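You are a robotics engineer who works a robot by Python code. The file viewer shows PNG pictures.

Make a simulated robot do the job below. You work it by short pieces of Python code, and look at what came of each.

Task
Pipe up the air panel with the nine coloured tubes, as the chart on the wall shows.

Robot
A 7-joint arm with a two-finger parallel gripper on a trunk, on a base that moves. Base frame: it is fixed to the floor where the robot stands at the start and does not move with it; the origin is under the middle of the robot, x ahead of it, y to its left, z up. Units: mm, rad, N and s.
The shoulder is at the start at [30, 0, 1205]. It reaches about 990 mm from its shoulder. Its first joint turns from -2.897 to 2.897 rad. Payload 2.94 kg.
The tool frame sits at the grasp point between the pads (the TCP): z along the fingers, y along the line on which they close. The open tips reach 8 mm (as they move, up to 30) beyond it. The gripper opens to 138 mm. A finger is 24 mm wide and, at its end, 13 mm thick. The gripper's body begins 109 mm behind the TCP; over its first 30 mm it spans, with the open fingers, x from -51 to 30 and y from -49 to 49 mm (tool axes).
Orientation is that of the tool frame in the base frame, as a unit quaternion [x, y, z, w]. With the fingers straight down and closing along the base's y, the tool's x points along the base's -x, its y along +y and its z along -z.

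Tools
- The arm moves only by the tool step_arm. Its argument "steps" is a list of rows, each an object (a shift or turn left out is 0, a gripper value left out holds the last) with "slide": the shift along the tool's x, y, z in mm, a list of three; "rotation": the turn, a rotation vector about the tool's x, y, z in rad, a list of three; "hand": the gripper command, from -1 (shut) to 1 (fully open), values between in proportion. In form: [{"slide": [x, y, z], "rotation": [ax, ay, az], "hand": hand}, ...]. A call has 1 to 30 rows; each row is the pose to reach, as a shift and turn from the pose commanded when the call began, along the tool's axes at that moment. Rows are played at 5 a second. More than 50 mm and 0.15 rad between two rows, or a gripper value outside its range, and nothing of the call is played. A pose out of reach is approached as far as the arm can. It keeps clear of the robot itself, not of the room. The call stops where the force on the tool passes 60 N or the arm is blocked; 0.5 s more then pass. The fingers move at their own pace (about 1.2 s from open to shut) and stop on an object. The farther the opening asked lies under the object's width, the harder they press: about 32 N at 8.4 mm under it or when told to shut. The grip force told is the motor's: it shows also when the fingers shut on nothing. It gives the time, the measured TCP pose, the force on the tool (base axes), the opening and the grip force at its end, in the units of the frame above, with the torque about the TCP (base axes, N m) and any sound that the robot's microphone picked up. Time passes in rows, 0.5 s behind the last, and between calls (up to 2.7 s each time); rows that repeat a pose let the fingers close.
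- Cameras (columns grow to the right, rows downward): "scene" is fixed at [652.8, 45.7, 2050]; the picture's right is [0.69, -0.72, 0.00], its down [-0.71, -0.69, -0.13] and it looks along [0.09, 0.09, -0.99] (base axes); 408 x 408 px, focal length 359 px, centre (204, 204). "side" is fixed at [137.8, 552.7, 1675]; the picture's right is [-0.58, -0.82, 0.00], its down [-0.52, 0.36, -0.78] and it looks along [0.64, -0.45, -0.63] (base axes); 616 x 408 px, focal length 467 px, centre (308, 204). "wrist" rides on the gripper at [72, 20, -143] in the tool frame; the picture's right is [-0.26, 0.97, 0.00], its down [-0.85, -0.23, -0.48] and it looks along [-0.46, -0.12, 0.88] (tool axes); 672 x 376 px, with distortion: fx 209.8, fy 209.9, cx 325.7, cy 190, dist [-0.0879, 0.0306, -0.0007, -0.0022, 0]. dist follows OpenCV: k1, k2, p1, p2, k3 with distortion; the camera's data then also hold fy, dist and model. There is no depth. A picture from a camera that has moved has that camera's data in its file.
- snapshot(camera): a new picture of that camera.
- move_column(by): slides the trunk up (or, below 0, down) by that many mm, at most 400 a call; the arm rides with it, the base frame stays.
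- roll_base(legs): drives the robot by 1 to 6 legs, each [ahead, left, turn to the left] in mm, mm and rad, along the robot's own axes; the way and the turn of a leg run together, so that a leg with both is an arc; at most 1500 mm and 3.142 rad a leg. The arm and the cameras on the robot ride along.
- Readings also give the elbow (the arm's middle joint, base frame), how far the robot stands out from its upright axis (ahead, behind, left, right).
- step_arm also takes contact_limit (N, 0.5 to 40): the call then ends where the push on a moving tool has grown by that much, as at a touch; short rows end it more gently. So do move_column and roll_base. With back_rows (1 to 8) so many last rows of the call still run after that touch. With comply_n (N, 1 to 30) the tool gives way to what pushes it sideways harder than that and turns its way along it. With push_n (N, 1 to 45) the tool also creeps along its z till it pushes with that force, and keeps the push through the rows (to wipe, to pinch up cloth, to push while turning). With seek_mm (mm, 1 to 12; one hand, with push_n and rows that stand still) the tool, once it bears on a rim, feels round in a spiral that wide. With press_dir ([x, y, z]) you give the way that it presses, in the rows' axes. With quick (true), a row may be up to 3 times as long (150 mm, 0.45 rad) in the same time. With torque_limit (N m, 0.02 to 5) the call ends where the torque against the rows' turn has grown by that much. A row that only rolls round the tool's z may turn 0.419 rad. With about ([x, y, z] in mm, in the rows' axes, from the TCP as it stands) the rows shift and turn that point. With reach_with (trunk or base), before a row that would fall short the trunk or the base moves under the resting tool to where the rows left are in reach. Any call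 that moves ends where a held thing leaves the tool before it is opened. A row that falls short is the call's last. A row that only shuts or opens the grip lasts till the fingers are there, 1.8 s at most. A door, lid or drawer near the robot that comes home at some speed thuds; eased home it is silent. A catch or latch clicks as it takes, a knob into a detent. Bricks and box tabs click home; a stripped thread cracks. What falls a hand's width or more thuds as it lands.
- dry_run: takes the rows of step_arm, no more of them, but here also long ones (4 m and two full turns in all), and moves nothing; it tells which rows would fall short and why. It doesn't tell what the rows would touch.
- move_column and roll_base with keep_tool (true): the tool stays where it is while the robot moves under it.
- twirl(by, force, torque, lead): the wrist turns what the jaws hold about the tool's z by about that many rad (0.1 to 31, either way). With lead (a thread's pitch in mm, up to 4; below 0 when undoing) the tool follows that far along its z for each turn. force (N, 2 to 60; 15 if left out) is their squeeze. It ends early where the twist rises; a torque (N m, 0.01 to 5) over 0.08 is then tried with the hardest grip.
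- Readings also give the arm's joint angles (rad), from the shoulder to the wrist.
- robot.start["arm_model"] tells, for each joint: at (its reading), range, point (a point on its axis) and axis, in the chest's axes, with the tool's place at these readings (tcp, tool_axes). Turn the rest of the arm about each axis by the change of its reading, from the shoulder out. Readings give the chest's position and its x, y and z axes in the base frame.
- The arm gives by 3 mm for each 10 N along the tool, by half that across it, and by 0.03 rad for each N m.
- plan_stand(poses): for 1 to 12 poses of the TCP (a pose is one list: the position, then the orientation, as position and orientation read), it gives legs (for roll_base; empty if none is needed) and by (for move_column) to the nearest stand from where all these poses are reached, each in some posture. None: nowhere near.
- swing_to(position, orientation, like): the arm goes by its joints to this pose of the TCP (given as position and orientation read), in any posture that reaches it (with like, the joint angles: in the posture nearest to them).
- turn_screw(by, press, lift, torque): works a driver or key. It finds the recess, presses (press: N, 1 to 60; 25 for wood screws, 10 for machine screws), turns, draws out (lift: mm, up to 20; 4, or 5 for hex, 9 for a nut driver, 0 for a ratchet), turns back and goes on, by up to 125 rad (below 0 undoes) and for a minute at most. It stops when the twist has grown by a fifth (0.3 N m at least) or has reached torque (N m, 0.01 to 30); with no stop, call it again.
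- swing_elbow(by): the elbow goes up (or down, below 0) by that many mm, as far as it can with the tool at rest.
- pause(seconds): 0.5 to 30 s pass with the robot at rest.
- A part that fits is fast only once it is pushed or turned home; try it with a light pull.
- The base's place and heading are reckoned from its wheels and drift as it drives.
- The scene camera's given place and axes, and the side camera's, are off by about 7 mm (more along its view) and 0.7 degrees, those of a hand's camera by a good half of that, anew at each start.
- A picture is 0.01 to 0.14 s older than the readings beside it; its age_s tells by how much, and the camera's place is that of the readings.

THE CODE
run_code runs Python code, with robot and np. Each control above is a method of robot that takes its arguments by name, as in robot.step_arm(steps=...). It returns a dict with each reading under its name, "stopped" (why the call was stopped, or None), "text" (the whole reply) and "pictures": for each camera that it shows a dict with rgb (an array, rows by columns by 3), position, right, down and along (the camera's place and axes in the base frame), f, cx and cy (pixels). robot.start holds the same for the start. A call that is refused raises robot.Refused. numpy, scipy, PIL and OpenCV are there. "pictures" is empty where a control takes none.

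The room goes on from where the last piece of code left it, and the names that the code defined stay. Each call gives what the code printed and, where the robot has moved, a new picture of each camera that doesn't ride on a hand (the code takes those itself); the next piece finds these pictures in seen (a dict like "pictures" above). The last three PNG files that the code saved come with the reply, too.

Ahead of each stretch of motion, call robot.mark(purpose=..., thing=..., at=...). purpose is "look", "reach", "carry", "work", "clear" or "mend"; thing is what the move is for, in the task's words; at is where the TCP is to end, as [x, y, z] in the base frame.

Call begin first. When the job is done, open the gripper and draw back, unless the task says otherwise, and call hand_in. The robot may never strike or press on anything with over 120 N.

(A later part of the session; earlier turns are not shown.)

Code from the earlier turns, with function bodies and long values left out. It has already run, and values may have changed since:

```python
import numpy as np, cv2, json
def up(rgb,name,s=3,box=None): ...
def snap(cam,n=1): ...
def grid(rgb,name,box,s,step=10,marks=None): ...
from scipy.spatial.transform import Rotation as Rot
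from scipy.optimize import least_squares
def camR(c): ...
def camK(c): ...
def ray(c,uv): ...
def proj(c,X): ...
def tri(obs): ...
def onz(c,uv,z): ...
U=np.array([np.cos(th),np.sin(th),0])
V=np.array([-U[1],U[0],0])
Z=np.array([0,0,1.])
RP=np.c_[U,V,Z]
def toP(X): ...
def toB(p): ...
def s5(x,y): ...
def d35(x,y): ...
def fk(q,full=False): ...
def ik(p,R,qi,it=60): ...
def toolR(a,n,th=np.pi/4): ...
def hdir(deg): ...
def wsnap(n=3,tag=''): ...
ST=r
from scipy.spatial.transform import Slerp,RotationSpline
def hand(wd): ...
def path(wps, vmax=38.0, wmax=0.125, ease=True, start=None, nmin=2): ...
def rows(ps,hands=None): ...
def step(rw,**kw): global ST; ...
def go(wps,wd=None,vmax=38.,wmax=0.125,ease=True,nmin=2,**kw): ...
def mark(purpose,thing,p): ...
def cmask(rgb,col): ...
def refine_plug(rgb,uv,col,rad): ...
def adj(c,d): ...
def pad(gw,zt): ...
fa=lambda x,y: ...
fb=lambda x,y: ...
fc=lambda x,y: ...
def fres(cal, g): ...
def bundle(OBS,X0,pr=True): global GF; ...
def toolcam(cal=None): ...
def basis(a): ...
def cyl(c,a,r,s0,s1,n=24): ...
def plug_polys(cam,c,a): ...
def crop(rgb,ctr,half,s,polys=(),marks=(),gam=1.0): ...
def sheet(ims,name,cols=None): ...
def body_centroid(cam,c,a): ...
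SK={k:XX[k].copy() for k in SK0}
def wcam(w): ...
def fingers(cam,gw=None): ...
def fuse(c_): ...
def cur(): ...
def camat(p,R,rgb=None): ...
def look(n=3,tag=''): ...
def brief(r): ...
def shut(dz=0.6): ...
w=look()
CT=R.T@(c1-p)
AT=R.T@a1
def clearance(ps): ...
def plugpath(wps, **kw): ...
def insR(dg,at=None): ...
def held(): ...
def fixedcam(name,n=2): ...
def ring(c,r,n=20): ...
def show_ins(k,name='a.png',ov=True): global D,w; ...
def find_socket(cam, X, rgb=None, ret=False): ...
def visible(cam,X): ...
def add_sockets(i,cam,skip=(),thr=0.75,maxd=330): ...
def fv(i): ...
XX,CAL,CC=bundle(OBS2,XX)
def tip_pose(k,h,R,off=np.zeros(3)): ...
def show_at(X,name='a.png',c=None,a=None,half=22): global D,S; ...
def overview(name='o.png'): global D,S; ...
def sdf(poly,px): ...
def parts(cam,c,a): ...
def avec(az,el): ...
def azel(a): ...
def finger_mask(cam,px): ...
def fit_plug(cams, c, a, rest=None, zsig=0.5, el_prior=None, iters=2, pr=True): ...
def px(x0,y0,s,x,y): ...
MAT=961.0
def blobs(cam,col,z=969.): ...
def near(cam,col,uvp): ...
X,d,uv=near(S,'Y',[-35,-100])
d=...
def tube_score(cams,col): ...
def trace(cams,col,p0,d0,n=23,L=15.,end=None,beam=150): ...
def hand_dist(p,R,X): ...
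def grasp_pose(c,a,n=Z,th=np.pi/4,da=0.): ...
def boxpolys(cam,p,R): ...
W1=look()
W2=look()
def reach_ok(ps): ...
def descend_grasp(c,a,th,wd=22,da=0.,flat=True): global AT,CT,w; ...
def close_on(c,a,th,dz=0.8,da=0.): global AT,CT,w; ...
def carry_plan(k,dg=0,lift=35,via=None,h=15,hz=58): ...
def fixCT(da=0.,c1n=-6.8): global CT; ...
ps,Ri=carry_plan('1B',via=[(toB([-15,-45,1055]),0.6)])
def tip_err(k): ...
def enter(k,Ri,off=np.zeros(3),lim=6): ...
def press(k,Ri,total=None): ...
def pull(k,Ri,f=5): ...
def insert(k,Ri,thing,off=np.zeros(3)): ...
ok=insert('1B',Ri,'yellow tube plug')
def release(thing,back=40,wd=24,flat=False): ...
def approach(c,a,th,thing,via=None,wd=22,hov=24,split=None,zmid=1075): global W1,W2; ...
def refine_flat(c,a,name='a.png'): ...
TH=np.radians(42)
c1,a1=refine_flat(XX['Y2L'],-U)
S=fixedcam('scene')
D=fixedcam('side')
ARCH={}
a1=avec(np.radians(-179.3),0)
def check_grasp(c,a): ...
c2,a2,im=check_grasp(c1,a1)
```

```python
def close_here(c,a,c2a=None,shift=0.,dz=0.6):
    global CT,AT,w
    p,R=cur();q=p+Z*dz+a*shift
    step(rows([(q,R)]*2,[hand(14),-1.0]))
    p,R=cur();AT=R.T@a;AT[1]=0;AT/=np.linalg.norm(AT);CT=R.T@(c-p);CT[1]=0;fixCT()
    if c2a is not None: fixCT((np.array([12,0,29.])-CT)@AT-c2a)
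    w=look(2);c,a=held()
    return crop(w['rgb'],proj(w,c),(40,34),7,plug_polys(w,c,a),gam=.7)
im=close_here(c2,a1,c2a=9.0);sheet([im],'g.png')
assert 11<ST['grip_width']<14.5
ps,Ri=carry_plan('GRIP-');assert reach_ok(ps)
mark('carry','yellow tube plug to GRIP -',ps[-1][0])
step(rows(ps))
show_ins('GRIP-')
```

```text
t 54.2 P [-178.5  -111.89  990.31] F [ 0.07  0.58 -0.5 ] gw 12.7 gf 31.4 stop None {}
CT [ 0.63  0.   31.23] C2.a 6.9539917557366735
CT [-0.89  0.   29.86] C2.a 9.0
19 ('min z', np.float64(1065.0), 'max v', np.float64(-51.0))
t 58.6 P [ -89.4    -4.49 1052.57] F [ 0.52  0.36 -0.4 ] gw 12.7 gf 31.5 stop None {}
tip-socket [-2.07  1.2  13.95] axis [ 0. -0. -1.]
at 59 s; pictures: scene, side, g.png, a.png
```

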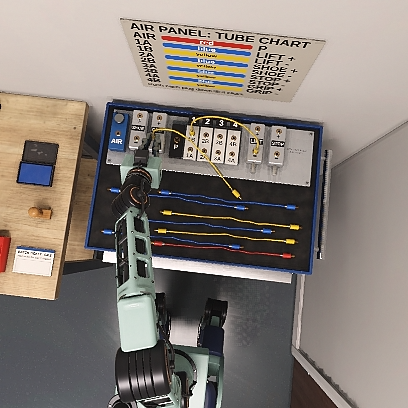

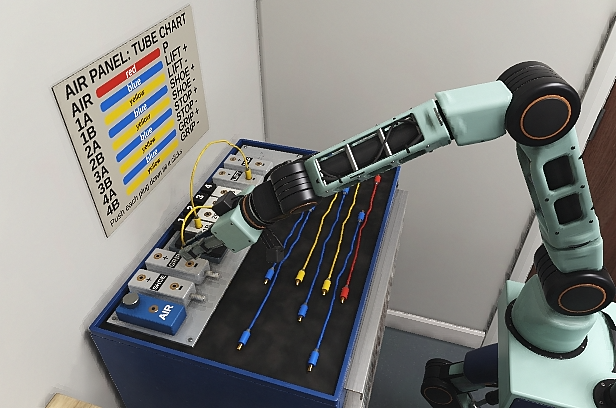

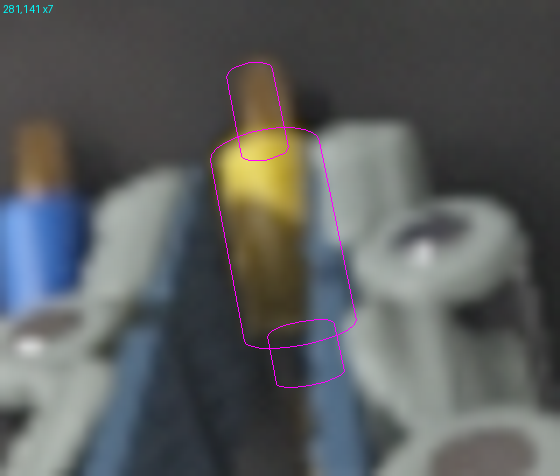

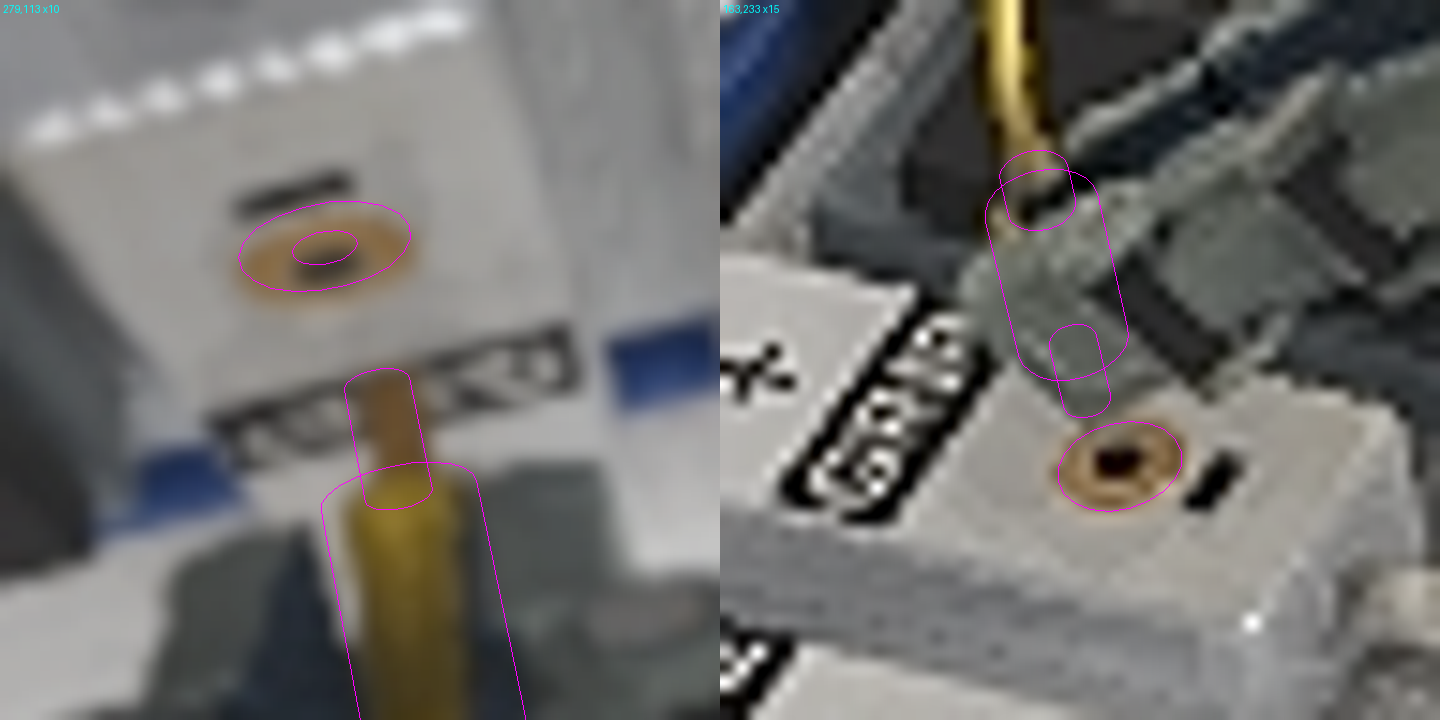

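```python
ok=insert('GRIP-',Ri,'yellow tube plug',off=U*0.3);print(ok)
overview()
```

```text
t 60.7 P [ -86.71   -6.43 1033.75] F [0.3 0.4 4. ] gw 12.7 gf 31.4 stop None {}
tip [ 0.49 -0.49 -4.72]
t 62.6 P [ -87.68   -7.49 1026.76] F [-0.11  2.98 21.  ] gw 12.7 gf 32.1 stop None {'heard': 'snap'}
tip [ -0.51  -0.47 -11.11] heard snap
t 63.7 P [ -86.23   -7.57 1027.99] F [-0.36  0.52 -3.7 ] gw 12.7 gf 31.8 stop None {}
tip [  1.16  -2.05 -10.71]
True
at 64 s; pictures: scene, side, o.png
```

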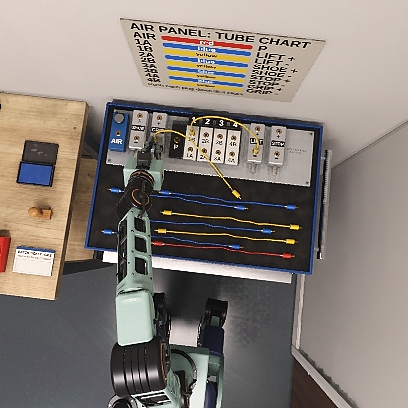

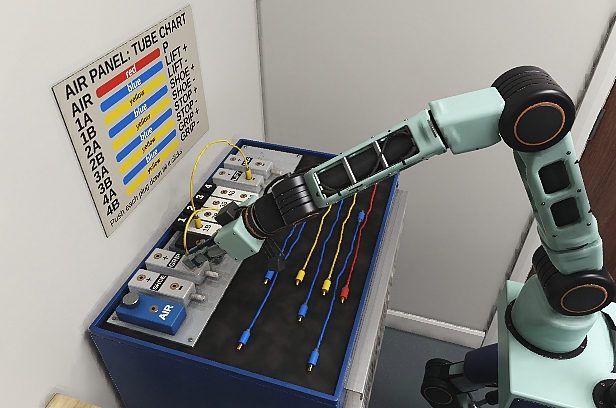

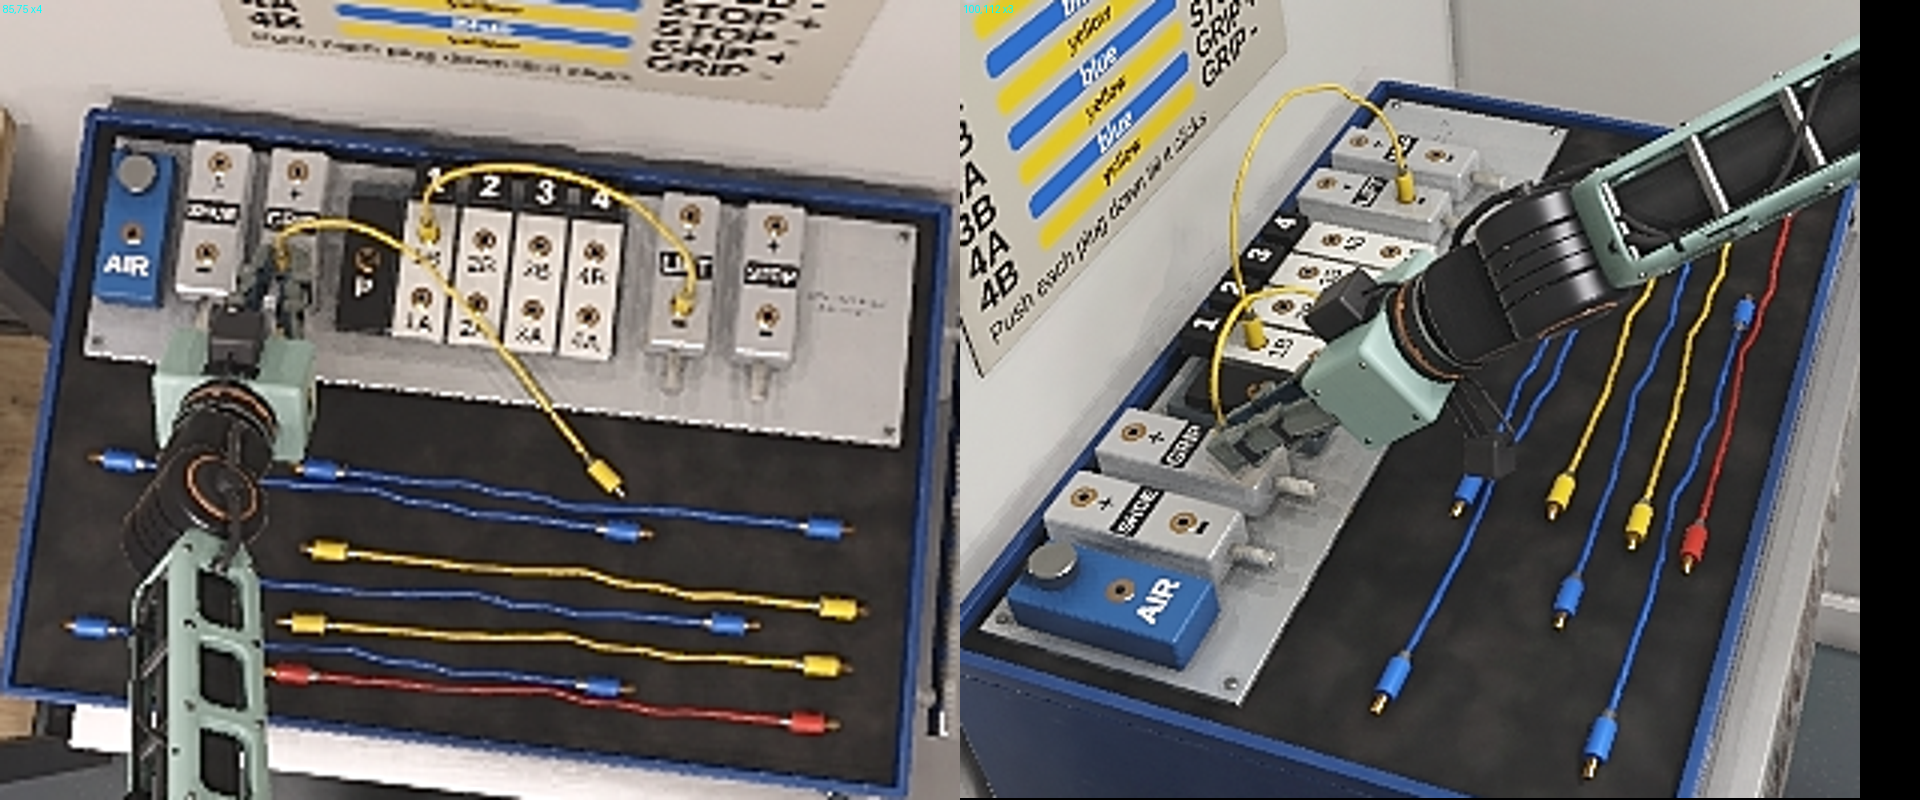

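```python
def model_arch(k1,k2,n=24,L=345.):
    # planar elastica-like guess between two sockets
    A,B=SK[k1]+Z*30,SK[k2]+Z*30;t=np.linspace(0,1,200)[:,None]
    for hh in np.arange(60,260,2.):
        c=(1-t)**3*A+3*t*(1-t)**2*(A+Z*hh)+3*t*t*(1-t)*(B+Z*hh)+t**3*B
        ln=np.r_[0,np.cumsum(np.linalg.norm(np.diff(c,axis=0),axis=1))]
        if ln[-1]>L:break
    return np.array([np.interp(np.linspace(0,ln[-1],n),ln,c[:,i]) for i in range(3)]).T
ARCH['Y1']=trace([S,D],'Y',SK['1B']+Z*30,Z,end=SK['LIFT-']+Z*30,beam=300);print(toP(ARCH['Y1']).round().T)
print(toP(model_arch('1B','LIFT-')).round().T)
X,d,uv=near(S,'Y',[165,-112]);d=d if d@U>0 else -d
c1,a1=fit_plug([S],X,d,rest=MAT,zsig=.1,el_prior=(0,.01));a1=avec(azel(a1)[0],0)
for t_ in(35,30,26):
    pg,Rg=grasp_pose(c1,a1,th=np.radians(t_));print(t_,hand_dist(pg,Rg,ARCH['Y1']).round(),hand_dist(pg+Z*24,Rg,ARCH['Y1']).round())
    p,R=cur();sl=Slerp([0,1],Rot.from_matrix([R,Rg]))
    ps,s=path([(p-R[:,2]*40,R),(toB([60,-120,1075]),sl(.5).as_matrix()),(pg+Z*24,Rg)]);print(reach_ok(ps+[(pg,Rg)]),np.array([hand_dist(*x,ARCH['Y1']).min() for x in ps]).round())
sheet([crop(S['rgb'],(205,155),(70,50),6,marks=proj(S,ARCH['Y1'])),crop(D['rgb'],(230,190),(60,75),4,marks=proj(D,ARCH['Y1']))],'a.png')
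```

```text
Traceback (most recent call last):
  File "code39", line 10, in <module>
    ARCH['Y1']=trace([S,D],'Y',SK['1B']+Z*30,Z,end=SK['LIFT-']+Z*30,beam=300);print(toP(ARCH['Y1']).round().T)
               ~~~~~^^^^^^^^^^^^^^^^^^^^^^^^^^^^^^^^^^^^^^^^^^^^^^^^^^^^^^^^^
  File "code27", line 17, in trace
    s1=sc(np_.reshape(-1,3));s2=sc((np_-nd*L/2).reshape(-1,3))
  File "code27", line 9, in sc
    uv=proj(cam,X).reshape(-1,2).astype(np.float32);o.append(cv2.remap(m,uv[None,:,0],uv[None,:,1],cv2.INTER_LINEAR)[0])
                                                             ~~~~~~~~~^^^^^^^^^^^^^^^^^^^^^^^^^^^^^^^^^^^^^^^^^^^^^^
cv2.error: OpenCV(4.12.0) /io/opencv/modules/imgproc/src/imgwarp.cpp:1713: error: (-215:Assertion failed) dst.cols < SHRT_MAX && dst.rows < SHRT_MAX && src.cols < SHRT_MAX && src.rows < SHRT_MAX in function 'remap'
at 64 s; pictures: none, as the robot has not moved
```

```python
ARCH['Y1']=trace([S,D],'Y',SK['1B']+Z*30,Z,end=SK['LIFT-']+Z*30,beam=250);print(toP(ARCH['Y1']).round().T)
print(toP(model_arch('1B','LIFT-')).round().T)
X,d,uv=near(S,'Y',[165,-112]);d=d if d@U>0 else -d
c1,a1=fit_plug([S],X,d,rest=MAT,zsig=.1,el_prior=(0,.01));a1=avec(azel(a1)[0],0)
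for t_ in(35,30,26):
    pg,Rg=grasp_pose(c1,a1,th=np.radians(t_));print(t_,hand_dist(pg,Rg,ARCH['Y1']).round(),hand_dist(pg+Z*24,Rg,ARCH['Y1']).round())
    p,R=cur();sl=Slerp([0,1],Rot.from_matrix([R,Rg]))
    ps,s=path([(p-R[:,2]*40,R),(toB([60,-120,1075]),sl(.5).as_matrix()),(pg+Z*24,Rg)]);print(reach_ok(ps+[(pg,Rg)]),np.array([hand_dist(*x,ARCH['Y1']).min() for x in ps]).round())
sheet([crop(S['rgb'],(205,155),(70,50),6,marks=proj(S,ARCH['Y1'])),crop(D['rgb'],(230,190),(60,75),4,marks=proj(D,ARCH['Y1']))],'a.png')
```

```text
[[  19.   17.   17.   20.   24.   30.   36.   41.   45.   48.   51.   59.   71.   85.   98.  111.  122.  133.  144.  156.  168.  179.  190.  199.]
 [  51.   52.   55.   56.   56.   56.   55.   52.   47.   41.   34.   26.   19.   14.   13.   11.   11.   11.   12.   17.   23.   29.   33.   31.]
 [1026. 1041. 1056. 1071. 1085. 1099. 1113. 1126. 1140. 1153. 1166. 1176. 1180. 1176. 1169. 1161. 1151. 1141. 1131. 1123. 1115. 1107. 1098. 1086.]]
[[  19.   19.   21.   25.   30.   36.   45.   55.   67.   80.   94.  108.  123.  138.  151.  164.  176.  186.  195.  202.  207.  210.  212.  213.]
 [  51.   50.   50.   49.   48.   47.   46.   44.   41.   39.   36.   34.   31.   28.   25.   23.   21.   19.   17.   16.   15.   14.   14.   14.]
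 [1026. 1041. 1056. 1071. 1085. 1098. 1110. 1121. 1130. 1137. 1142. 1144. 1144. 1142. 1137. 1130. 1121. 1110. 1098. 1085. 1071. 1056. 1041. 1026.]]
plug [ 169.12 -115.55  968.03] az,el [-42.28   0.15] dil [-0.19]
35 [ 21.  61.  86. 101.  65. -11. 149. 121.] [ 12.  44.  91.  90.  50.  -8. 134. 111.]
True [ 93. 109. 117. 122. 129. 134. 124. 113. 100.  87.  74.  60.  38.  16.  -4.  -8.]
30 [ 21.  53.  98. 101.  66.  -8. 150. 121.] [ 11.  39. 104.  90.  50.  -2. 134. 111.]
True [ 93. 110. 118. 123. 131. 132. 122. 110.  97.  83.  69.  54.  30.   5.  -2.]
26 [ 21.  50. 109. 101.  66.   0. 149. 121.] [ 14.  38. 116.  91.  52.   7. 134. 111.]
True [ 93. 110. 117. 123. 131. 134. 125. 114. 101.  88.  74.  60.  39.  16.   7.]
at 64 s; pictures: scene, side, a.png
```

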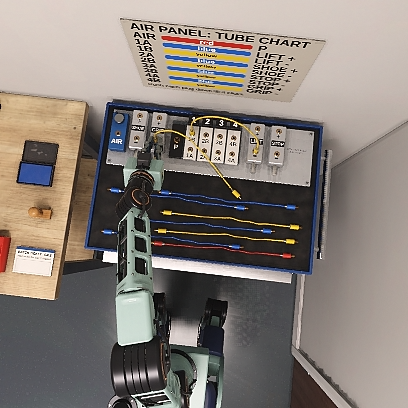

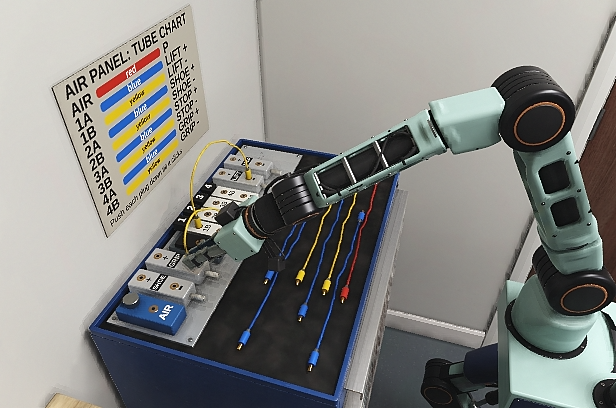

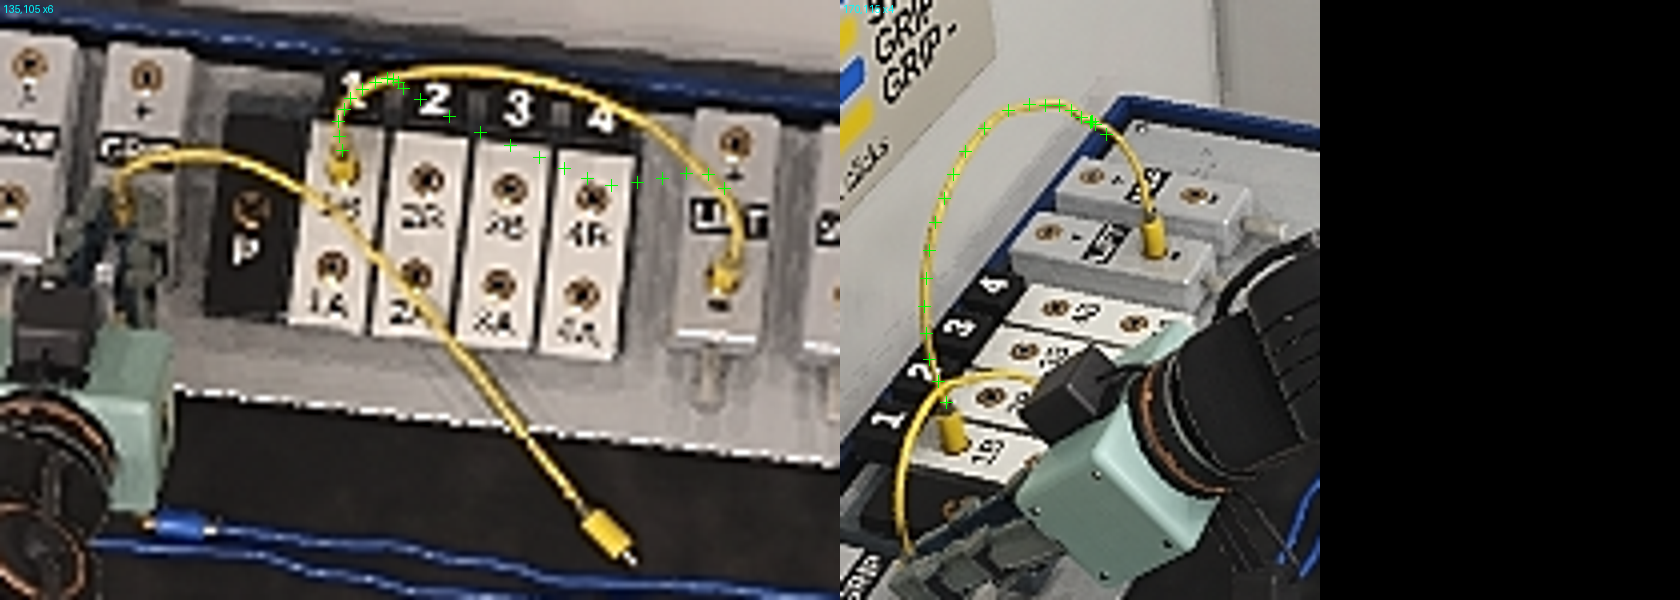

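```python
from scipy.ndimage import map_coordinates,distance_transform_edt
from math import comb
def bez(C,n=40):
    t=np.linspace(0,1,n)[:,None];m=len(C)-1;return sum(comb(m,i)*t**i*(1-t)**(m-i)*C[i] for i in range(m+1))
def tubemask(cam,col):
    f=cam['rgb'].astype(float);R_,G_,B_=f[...,0],f[...,1],f[...,2]
    if col=='Y': return (G_-B_>38)&(G_>0.74*R_)
    if col=='B': return (B_-R_>45)
    return (R_-G_>55)&(G_<0.5*R_)
def fit_arch(k1,k2,col,cams,L=345.):
    A,B=SK[k1]+Z*30,SK[k2]+Z*30;DT=[distance_transform_edt(~tubemask(c,col)) for c in cams];best=None
    def curve(x): return bez([A,A+Z*x[0],x[1:4],x[4:7],B+Z*x[7],B])
    def res(x,x0):
        c=curve(x);o=[]
        for cam,dt in zip(cams,DT):
            uv=proj(cam,c);o.append(map_coordinates(dt,[uv[:,1],uv[:,0]],order=1,mode='nearest'))
        return np.r_[np.concatenate(o),(np.linalg.norm(np.diff(c,axis=0),axis=1).sum()-L)/8,(x-x0)/60]
    h=model_arch(k1,k2)[:,2].max()-A[2]
    for lean in(-40,-20,0,20,40,65):
        x0=np.r_[.65*h,A*.75+B*.25+Z*h*1.25+V*lean,A*.25+B*.75+Z*h*1.25+V*lean,.65*h]
        s=least_squares(res,x0,args=(x0,),loss='cauchy',f_scale=1.5,diff_step=1e-4,max_nfev=40)
        if best is None or s.cost<best.cost: best=s
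    c=curve(best.x);print(k1,k2,'cost',round(best.cost,1),'top',toP(c[c[:,2].argmax()]).round());return c
ARCH['Y1']=fit_arch('1B','LIFT-','Y',[S,D])
def arches(): return np.vstack(list(ARCH.values()))
for t_ in(35,30):
    pg,Rg=grasp_pose(c1,a1,th=np.radians(t_));print(t_,hand_dist(pg,Rg,ARCH['Y1']).round(),hand_dist(pg+Z*24,Rg,ARCH['Y1']).round())
sheet([crop(S['rgb'],(205,155),(70,50),6,marks=proj(S,ARCH['Y1'])[::2]),crop(D['rgb'],(230,190),(60,75),4,marks=proj(D,ARCH['Y1'])[::2])],'a.png')
```

```text
1B LIFT- cost 2.1 top [ 107.   54. 1140.]
35 [ 46.  62. 127. 130.  82.  26. 132.  95.] [ 40.  56. 135. 121.  77.  35. 132.  95.]
30 [ 49.  67. 138. 130.  82.  39. 132.  95.] [ 48.  63. 145. 123.  77.  46. 133.  96.]
at 64 s; pictures: a.png
```

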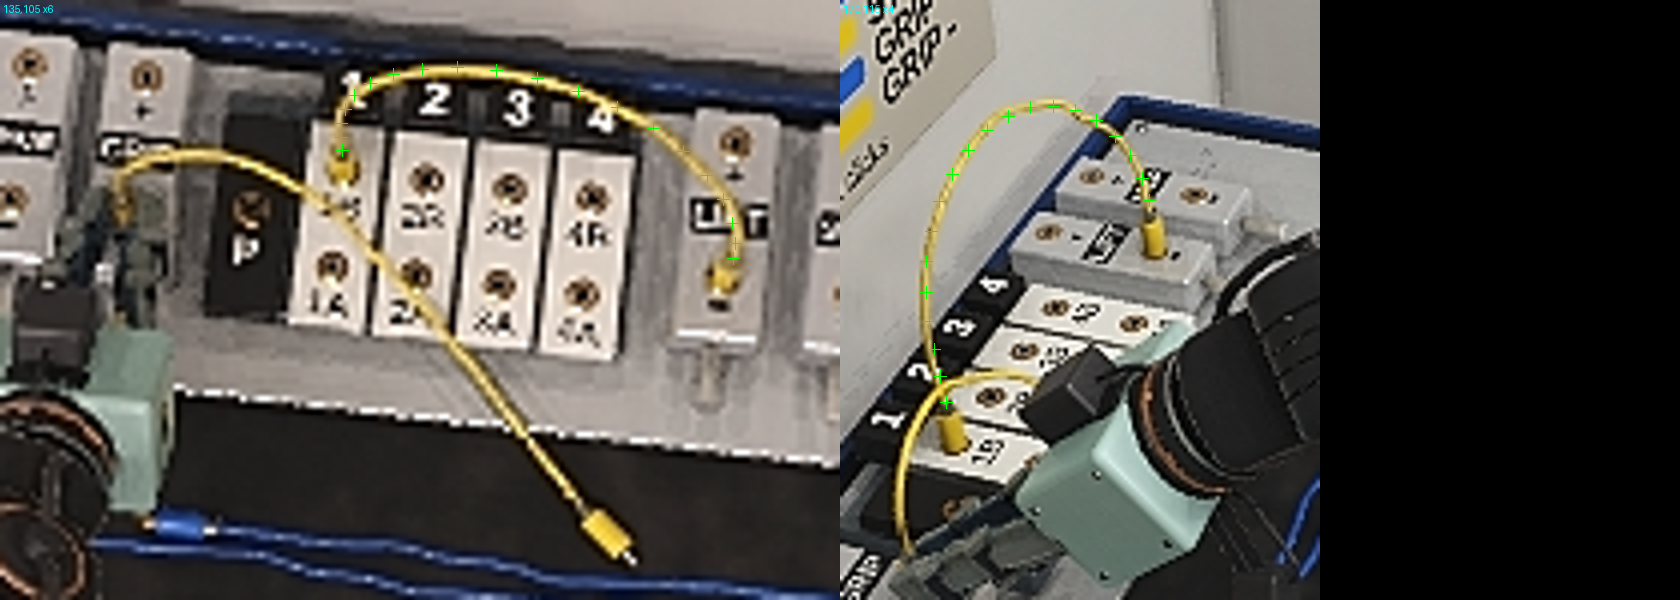

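```python
TH=np.radians(35)
release('yellow tube plug in GRIP -')
approach(c1,a1,TH,'second yellow tube, free plug',via=[(toB([60,-120,1075]),.5)],wd=23)
c1,a1=refine_flat(c1,a1)
```

```text
t 65.0 P [ -87.11  -37.24 1053.34] F [ 0.29 -1.6   0.3 ] gw 24.0 gf 0.0 stop None {}
15 ('min z', np.float64(1080.0), 'max v', np.float64(77.0))
t 68.4 P [ 157.07 -105.93 1015.53] F [-0.36  0.02 -0.8 ] gw 22.7 gf 0.1 stop None {}
plug [ 167.97 -114.55  968.06] az,el [-40.87   0.24] dil [0.16]
shift [-1.15  1.01  0.02]
at 68 s; pictures: scene, side, a.png
```

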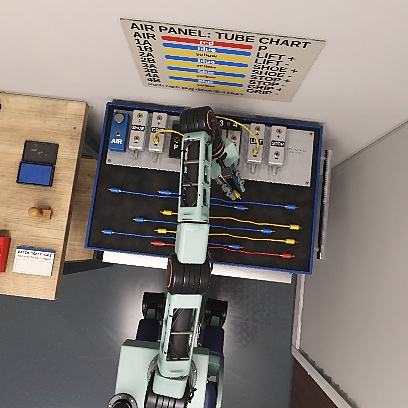

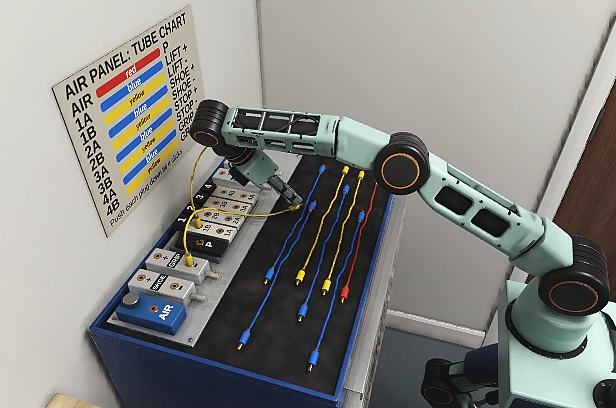

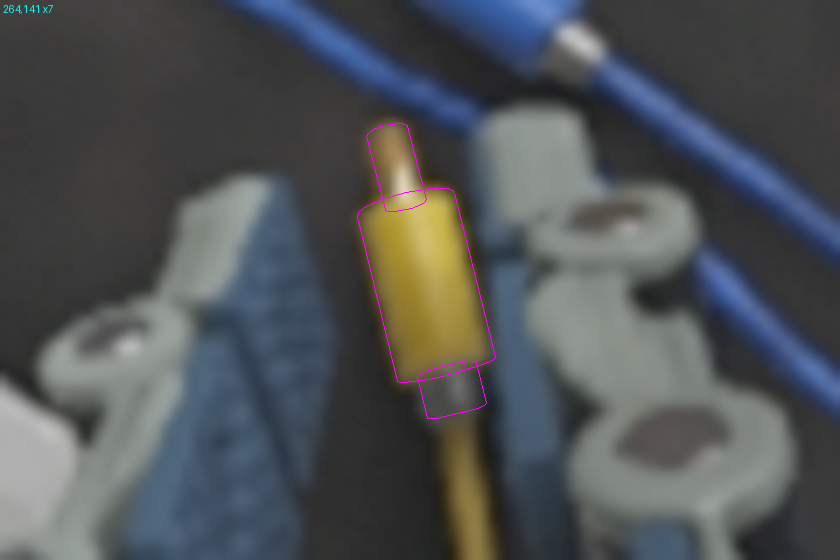

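```python
def grab(c,a,th,wd=22,side=0.):
    lat=np.cross(Z,a)
    descend_grasp(c+lat*side,a,th,wd=wd,da=-0.5)
    c2,a2,im1=check_grasp(c,a);p,R=cur();c2a=(np.array([12,0,29.])-R.T@(c2-p))@(R.T@a2)
    C1z=(p+R@np.array([-12,0,29.]))[2]
    if not(5<c2a<16 and C1z<963 and abs((R.T@(c2-p))[1])<7):
        sheet([im1],'g.png');raise Exception('check the grasp')
    sh=0. if 7.5<c2a<11.3 else 9.8-c2a
    im2=close_here(c2,a,c2a=c2a+sh,shift=sh);sheet([im1,im2],'g.png')
    assert 11<ST['grip_width']<14.5
def carry(k,thing,dg=0,**kw):
    global Ri
    ps,Ri=carry_plan(k,dg,**kw);print('arch clearance',np.array([hand_dist(*x,arches()).min() for x in ps]).round());assert reach_ok(ps)
    mark('carry',f'{thing} to {k}',ps[-1][0]);step(rows(ps));show_ins(k)
grab(c1,a1,TH)
carry('4B','yellow tube plug',via=[(toB([150,-55,1050]),0.65)],hz=50)
```

```text
t 70.6 P [ 155.26 -101.36  991.87] F [0.42 0.06 0.6 ] gw 22.1 gf 0.1 stop None {}
grasp error [ 0.12  2.08 -0.83]
plug [ 168.54 -115.58  968.06] az,el [-39.76   0.68] dil [0.03]
corner z 961.2 lateral 2.1 C2.a 7.1 yaw -1.1
t 71.2 P [ 157.93 -103.58  993.84] F [ 0.5 -0.   0.2] gw 12.7 gf 31.7 stop None {}
CT [-0.66  0.   28.63] C2.a 10.5826390271288
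CT [-0.02  0.   29.08] C2.a 9.800000000000002
16 ('min z', np.float64(1046.0), 'max v', np.float64(65.0))
arch clearance [42. 64. 76. 87. 95. 93. 89. 85. 79. 73. 64. 52. 38. 30. 26. 28.]
t 74.9 P [ 142.45   27.82 1050.76] F [0.98 0.13 0.4 ] gw 12.7 gf 31.6 stop None {}
tip-socket [-2.12  2.89 14.9 ] axis [-0.  0. -1.]
at 75 s; pictures: scene, side, g.png, a.png
```

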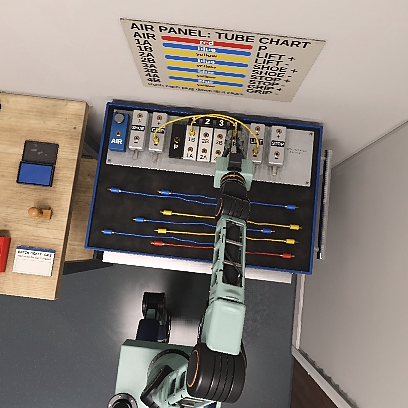

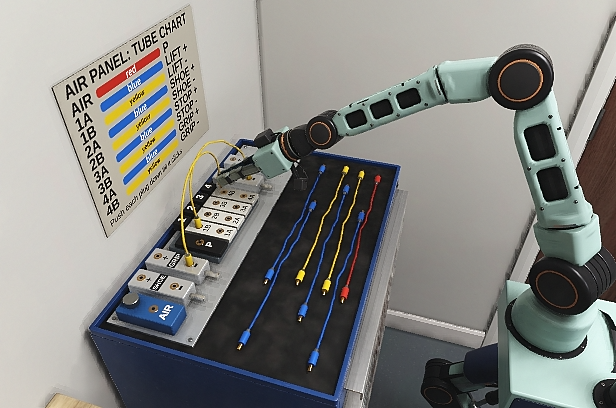

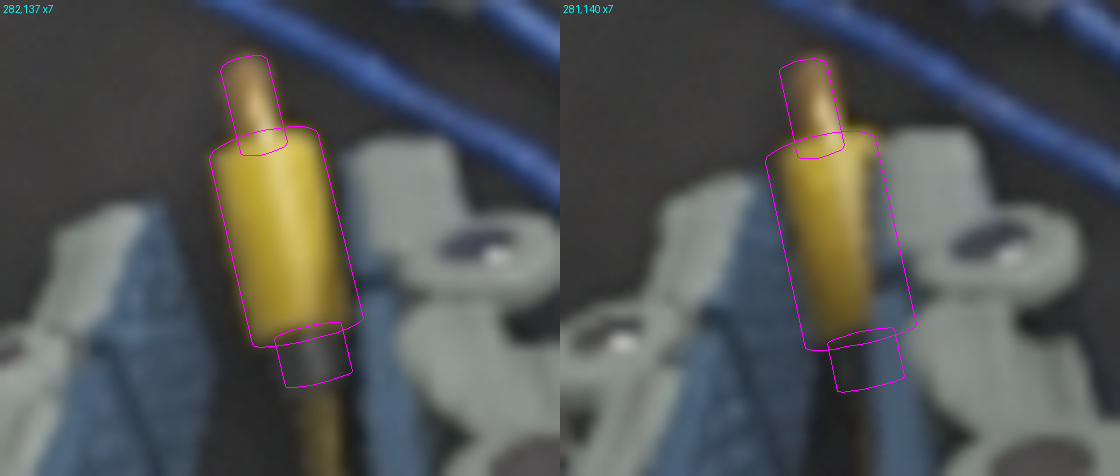

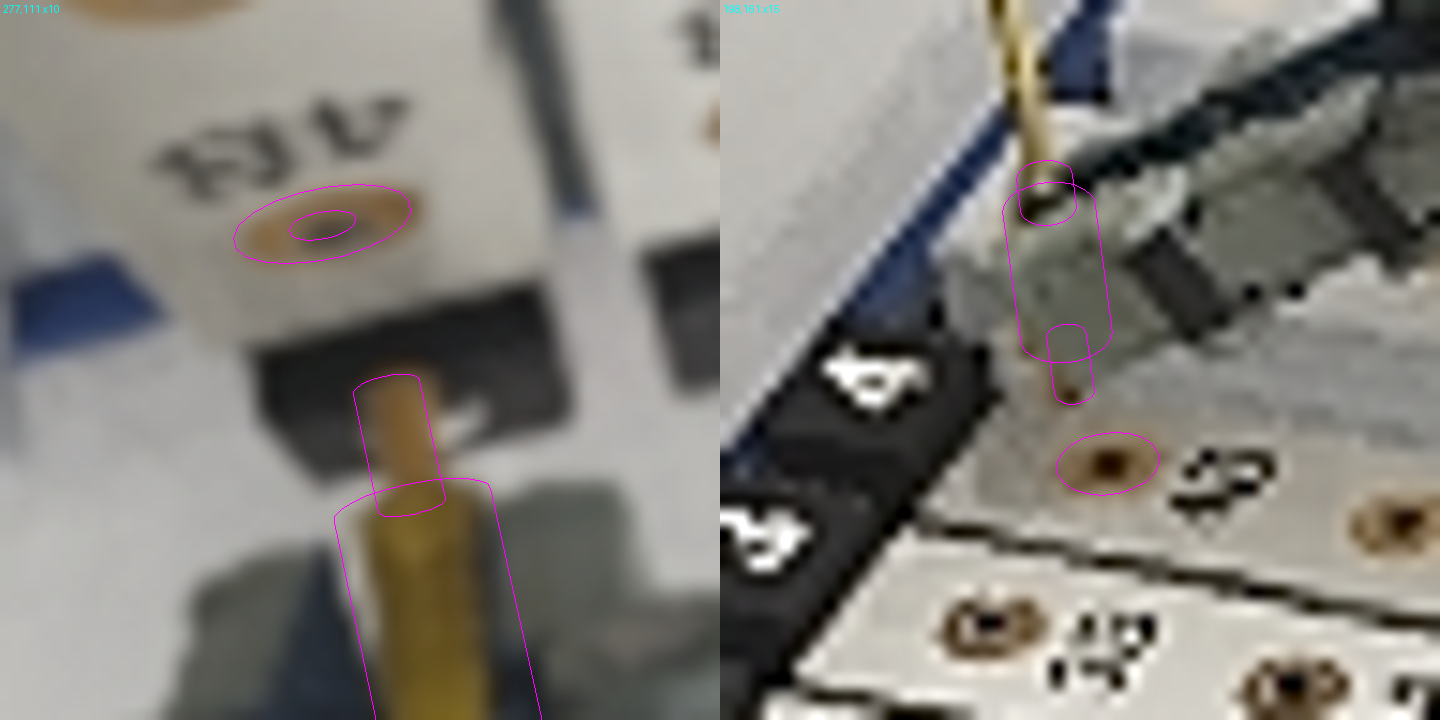

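```python
ok=insert('4B',Ri,'yellow tube plug',off=U*0.2-V*0.6);print(ok)
show_ins('4B',ov=False)
overview()
```

```text
t 77.6 P [ 144.77   22.11 1031.87] F [-0.15 -1.02  0.  ] gw 12.7 gf 32.1 stop stopped in row 10: the force on the tool changed by as much as was asked; the commanded pose now lies on the row's line, as far along as the tool got {'stopped in row 10': "the force on the tool changed by as much as was asked; the commanded pose now lies on the row's line, as far along as the tool got"}
tip [ 0.43 -2.71 -3.92]
t 79.4 P [ 144.1    20.47 1025.2 ] F [-3.63  1.01 21.1 ] gw 12.7 gf 31.4 stop None {'heard': 'snap'}
tip [-0.16 -3.06 -9.78] heard snap
t 80.4 P [ 144.15   22.   1026.21] F [-1.23  2.83 -1.  ] gw 12.7 gf 32.3 stop None {}
tip [-0.29 -2.96 -9.67]
False
tip-socket [-0.29 -2.96 -9.67] axis [-0.  0. -1.]
at 80 s; pictures: scene, side, a.png, o.png
```

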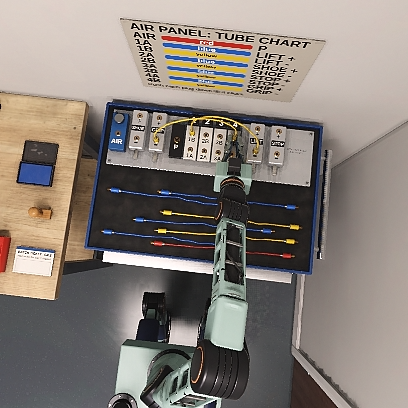

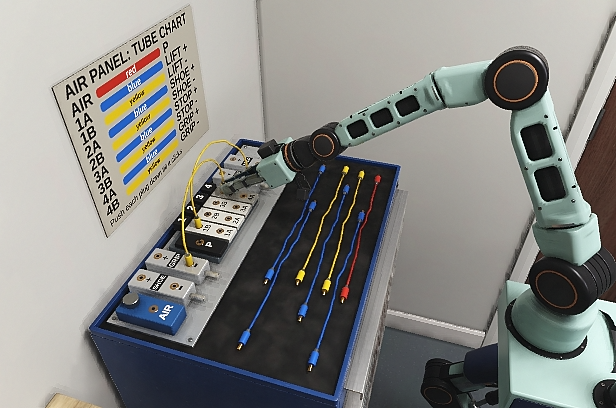

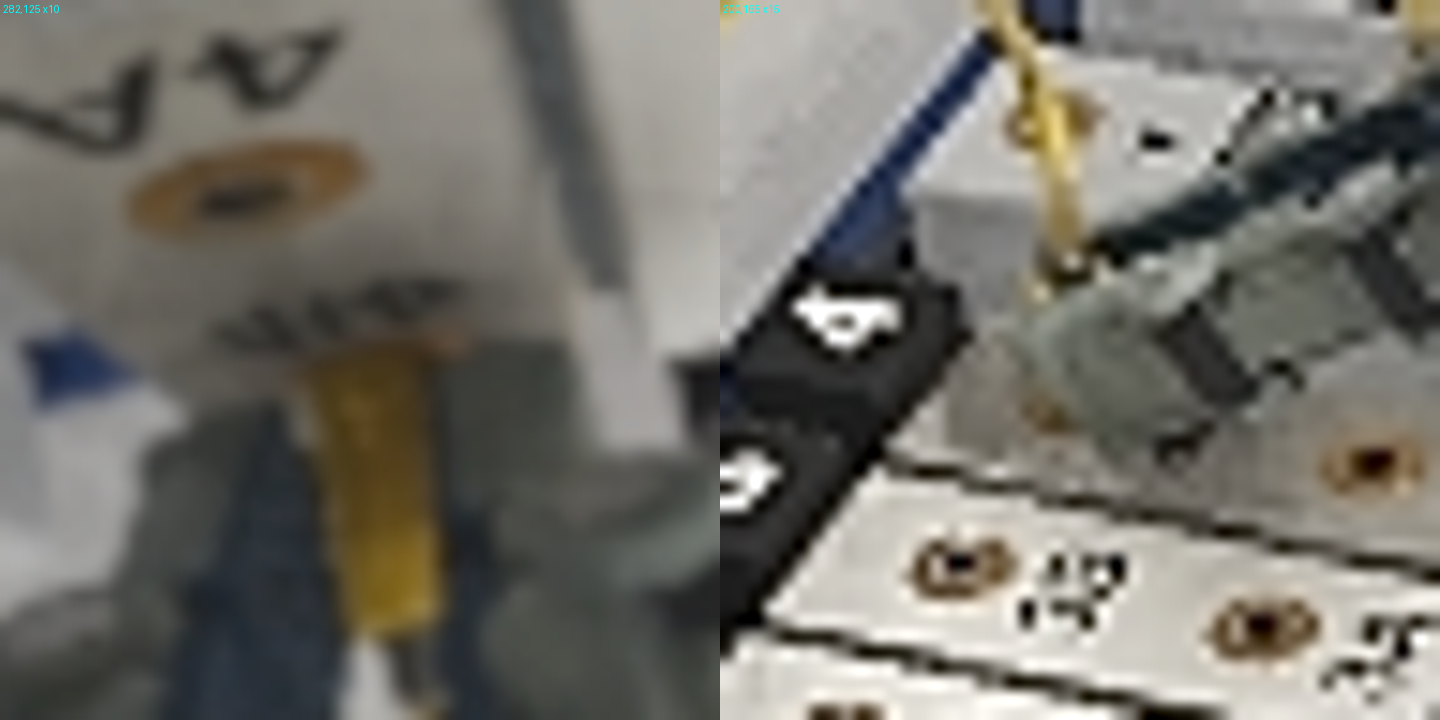

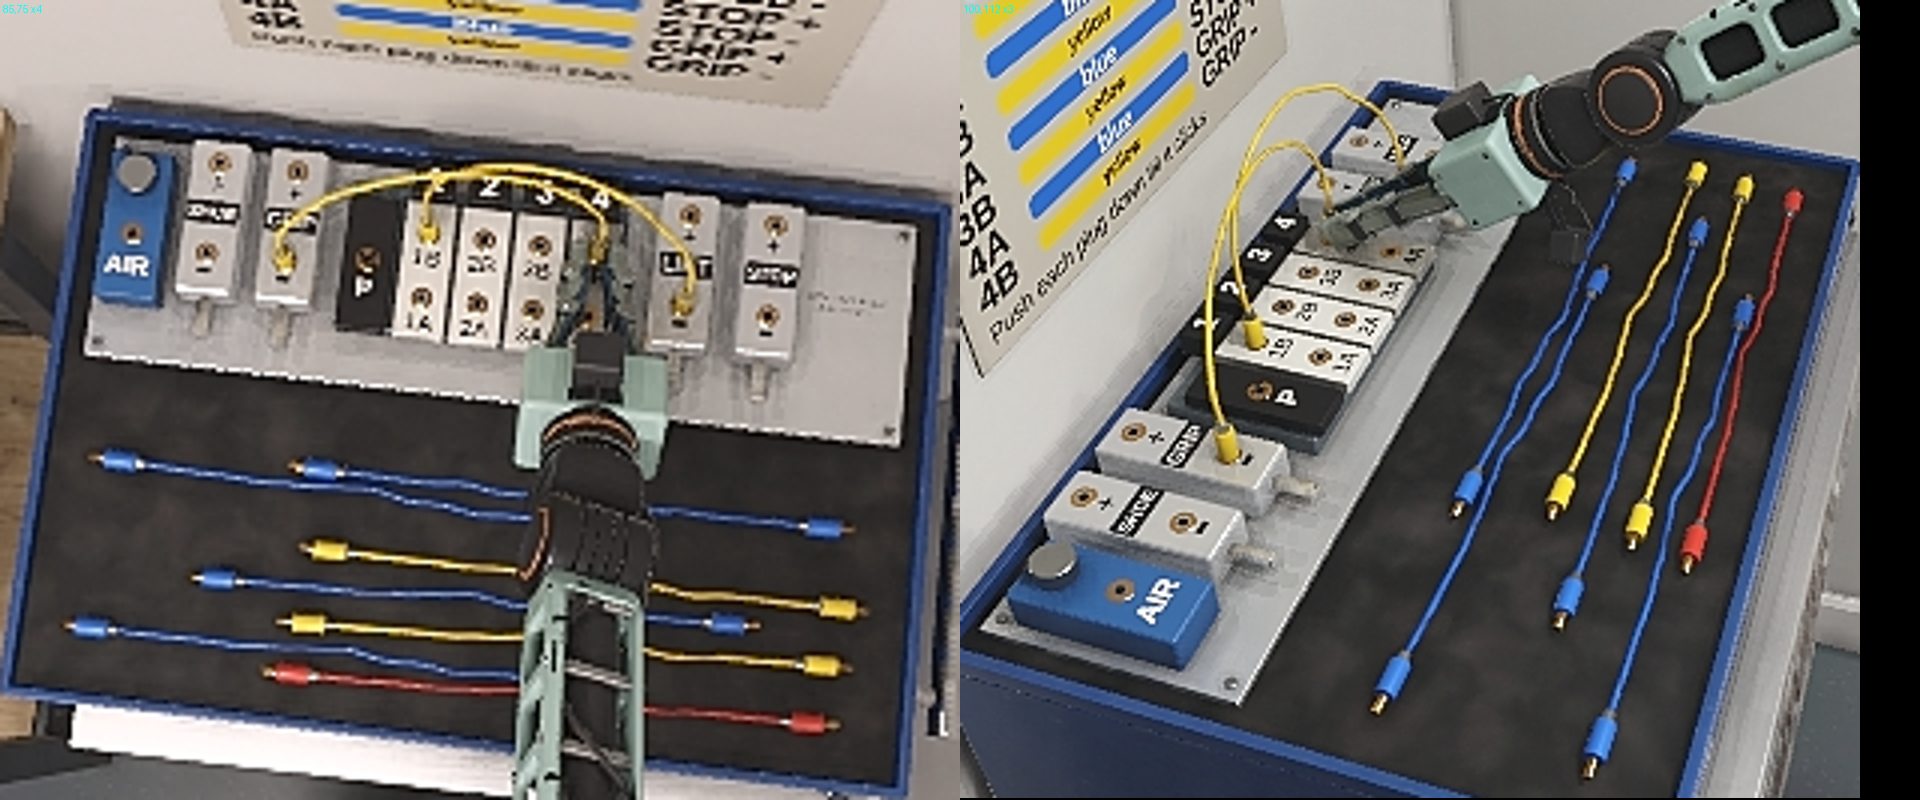

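```python
def pull(k,Ri,f=5):
    for it in range(2):
        p,R=cur();F=ST['contact_force'][2];total=(F+f)*0.8;hd=-Ri[:,2]*[1,1,0];hd/=np.linalg.norm(hd)
        r=step(rows([(p+Z*h-hd*h*0.08,R) for h in total*np.array([.3,.6,.85,1] if it==0 and F>5 else [.6,1])]));print('tip',tip_err(k))
        if ST['contact_force'][2]<-2.5 or tip_err(k)[2]>-7: break
    return ST['contact_force'][2],tip_err(k)[2]
print(pull('4B',Ri))
S=fixedcam('scene');D=fixedcam('side')
ARCH['Y1']=fit_arch('1B','LIFT-','Y',[S,D]);ARCH['Y4']=fit_arch('GRIP-','4B','Y',[S,D])
def plugged_pts(keys): return np.vstack([cyl(SK[k]+Z*12,Z,7,-12,12,8) for k in keys])
DONE=['LIFT-','1B','GRIP-','4B']
def obst(): return np.vstack([arches(),plugged_pts(DONE)])
def ins_pose(k,dg,th,h=-11):
    return grasp_pose(SK[k]+Z*(23+h),-Z,hdir(dg),th)
for k,dgs in[('LIFT+',(25,32,40,48)),('GRIP+',(-25,-32,-40,-48))]:
  for t_ in(30,38):
    for dg in dgs:
        p_,R_=ins_pose(k,dg,np.radians(t_));p2,_=ins_pose(k,dg,np.radians(t_),22)
        q,e=ik((p2-np.array(ST['chest position']))@np.array(ST['chest axes']).T,np.array(ST['chest axes'])@R_,[0,.8,0,1.2,np.sign(dg)*.8,.8,-np.sign(dg)*1.5])
        print(k,t_,dg,hand_dist(p_,R_,obst()).round(),hand_dist(p2,R_,obst()).min().round(),q,round(e,3))
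```

```text
t 81.0 P [ 144.57   22.27 1026.23] F [-2.52  2.3  -5.8 ] gw 12.7 gf 32.3 stop None {}
tip [ 0.03 -3.05 -9.86]
(-5.8, np.float64(-9.861567943820319))
1B LIFT- cost 2.8 top [  98.   54. 1141.]
GRIP- 4B cost 1.6 top [  54.   52. 1122.]
LIFT+ 30 25 [ 60.  73. 100.  -4.  33. 122.   1.  33.] 3.0 [ 0.5   0.72  0.    1.26  1.22  0.84 -1.68] 0.0
LIFT+ 30 32 [ 64.  78. 104.  -0.  41. 126.   6.  39.] 9.0 [ 0.53  0.81  0.    1.1   1.16  1.   -1.66] 0.0
LIFT+ 30 40 [ 69.  85. 110.   6.  50. 132.  10.  47.] 16.0 [ 0.55  0.94  0.    0.86  1.09  1.19 -1.62] 0.0
LIFT+ 30 48 [ 76.  93. 117.  15.  58. 138.  16.  53.] 22.0 [ 0.56  1.16  0.    0.43  1.04  1.42 -1.51] 0.0
LIFT+ 38 25 [ 54.  68. 102.  -7.  37. 115.   1.  34.] 3.0 [ 0.47  0.74 -0.    1.13  0.95  0.87 -1.41] 0.0
LIFT+ 38 32 [ 58.  74. 106.  -3.  43. 120.   8.  41.] 9.0 [ 0.5   0.83 -0.    0.98  0.93  1.03 -1.44] 0.0
LIFT+ 38 40 [ 64.  80. 111.   4.  52. 126.  13.  47.] 16.0 [ 0.52  0.96 -0.    0.72  0.91  1.23 -1.44] 0.0
LIFT+ 38 48 [ 70.  87. 118.  12.  60. 132.  17.  54.] 22.0 [ 0.53  1.17  0.    0.31  0.89  1.46 -1.39] 0.022
GRIP+ 30 -25 [ 62.  76. 103.  31.  -4. 125.  30.  -1.] 5.0 [-0.42  0.65 -0.    1.38 -1.29  0.74  1.71] 0.0
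GRIP+ 30 -32 [ 66.  82. 110.  38.  -1. 129.  37.   5.] 10.0 [-0.45  0.73 -0.    1.26 -1.21  0.89  1.7 ] 0.0
GRIP+ 30 -40 [ 72.  89. 118.  47.   6. 135.  45.   9.] 17.0 [-0.48  0.83 -0.    1.07 -1.14  1.07  1.68] 0.0
GRIP+ 30 -48 [ 78.  96. 127.  56.  15. 142.  52.  15.] 23.0 [-0.5   0.97 -0.    0.81 -1.08  1.26  1.63] 0.0
GRIP+ 38 -25 [ 59.  74. 106.  34.  -6. 122.  33.   0.] 6.0 [-0.39  0.66  0.    1.26 -0.98  0.77  1.4 ] 0.0
GRIP+ 38 -32 [ 63.  80. 112.  41.  -2. 126.  39.   7.] 11.0 [-0.42  0.74  0.    1.14 -0.96  0.92  1.45] 0.0
GRIP+ 38 -40 [ 69.  87. 120.  49.   5. 132.  46.  12.] 17.0 [-0.45  0.84  0.    0.95 -0.93  1.1   1.48] 0.0
GRIP+ 38 -48 [ 75.  94. 128.  57.  13. 138.  52.  16.] 23.0 [-0.46  0.99  0.    0.67 -0.91  1.3   1.47] 0.0
at 81 s; pictures: scene, side
```

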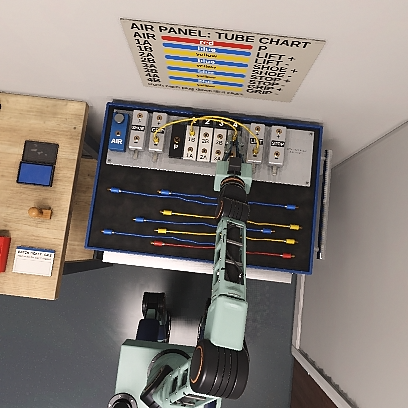

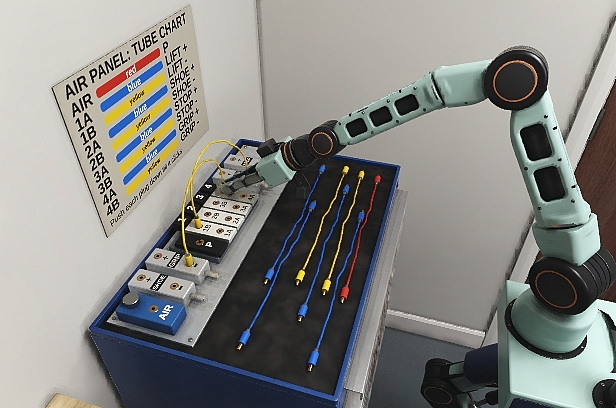

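```python
TH=np.radians(35)
release('yellow tube plug in 4B',back=45)
approach(XX['B1R'],U,TH,'first blue tube, right plug',via=[(toB([215,-105,1060]),.5)],wd=24)
c1,a1=refine_flat(XX['B1R'],U)
```

```text
t 82.4 P [ 146.4   -15.22 1054.63] F [ 0.23 -0.68  0.  ] gw 23.7 gf 0.0 stop None {}
18 ('min z', np.float64(1056.0), 'max v', np.float64(-85.0))
t 86.5 P [ 318.   -138.95 1015.57] F [0.14 0.02 0.  ] gw 23.7 gf 0.0 stop None {}
plug [ 336.54 -137.99  968.73] az,el [-1.18  3.49] dil [0.14]
shift [-0.22  0.3   0.35]
at 86 s; pictures: scene, side, a.png
```

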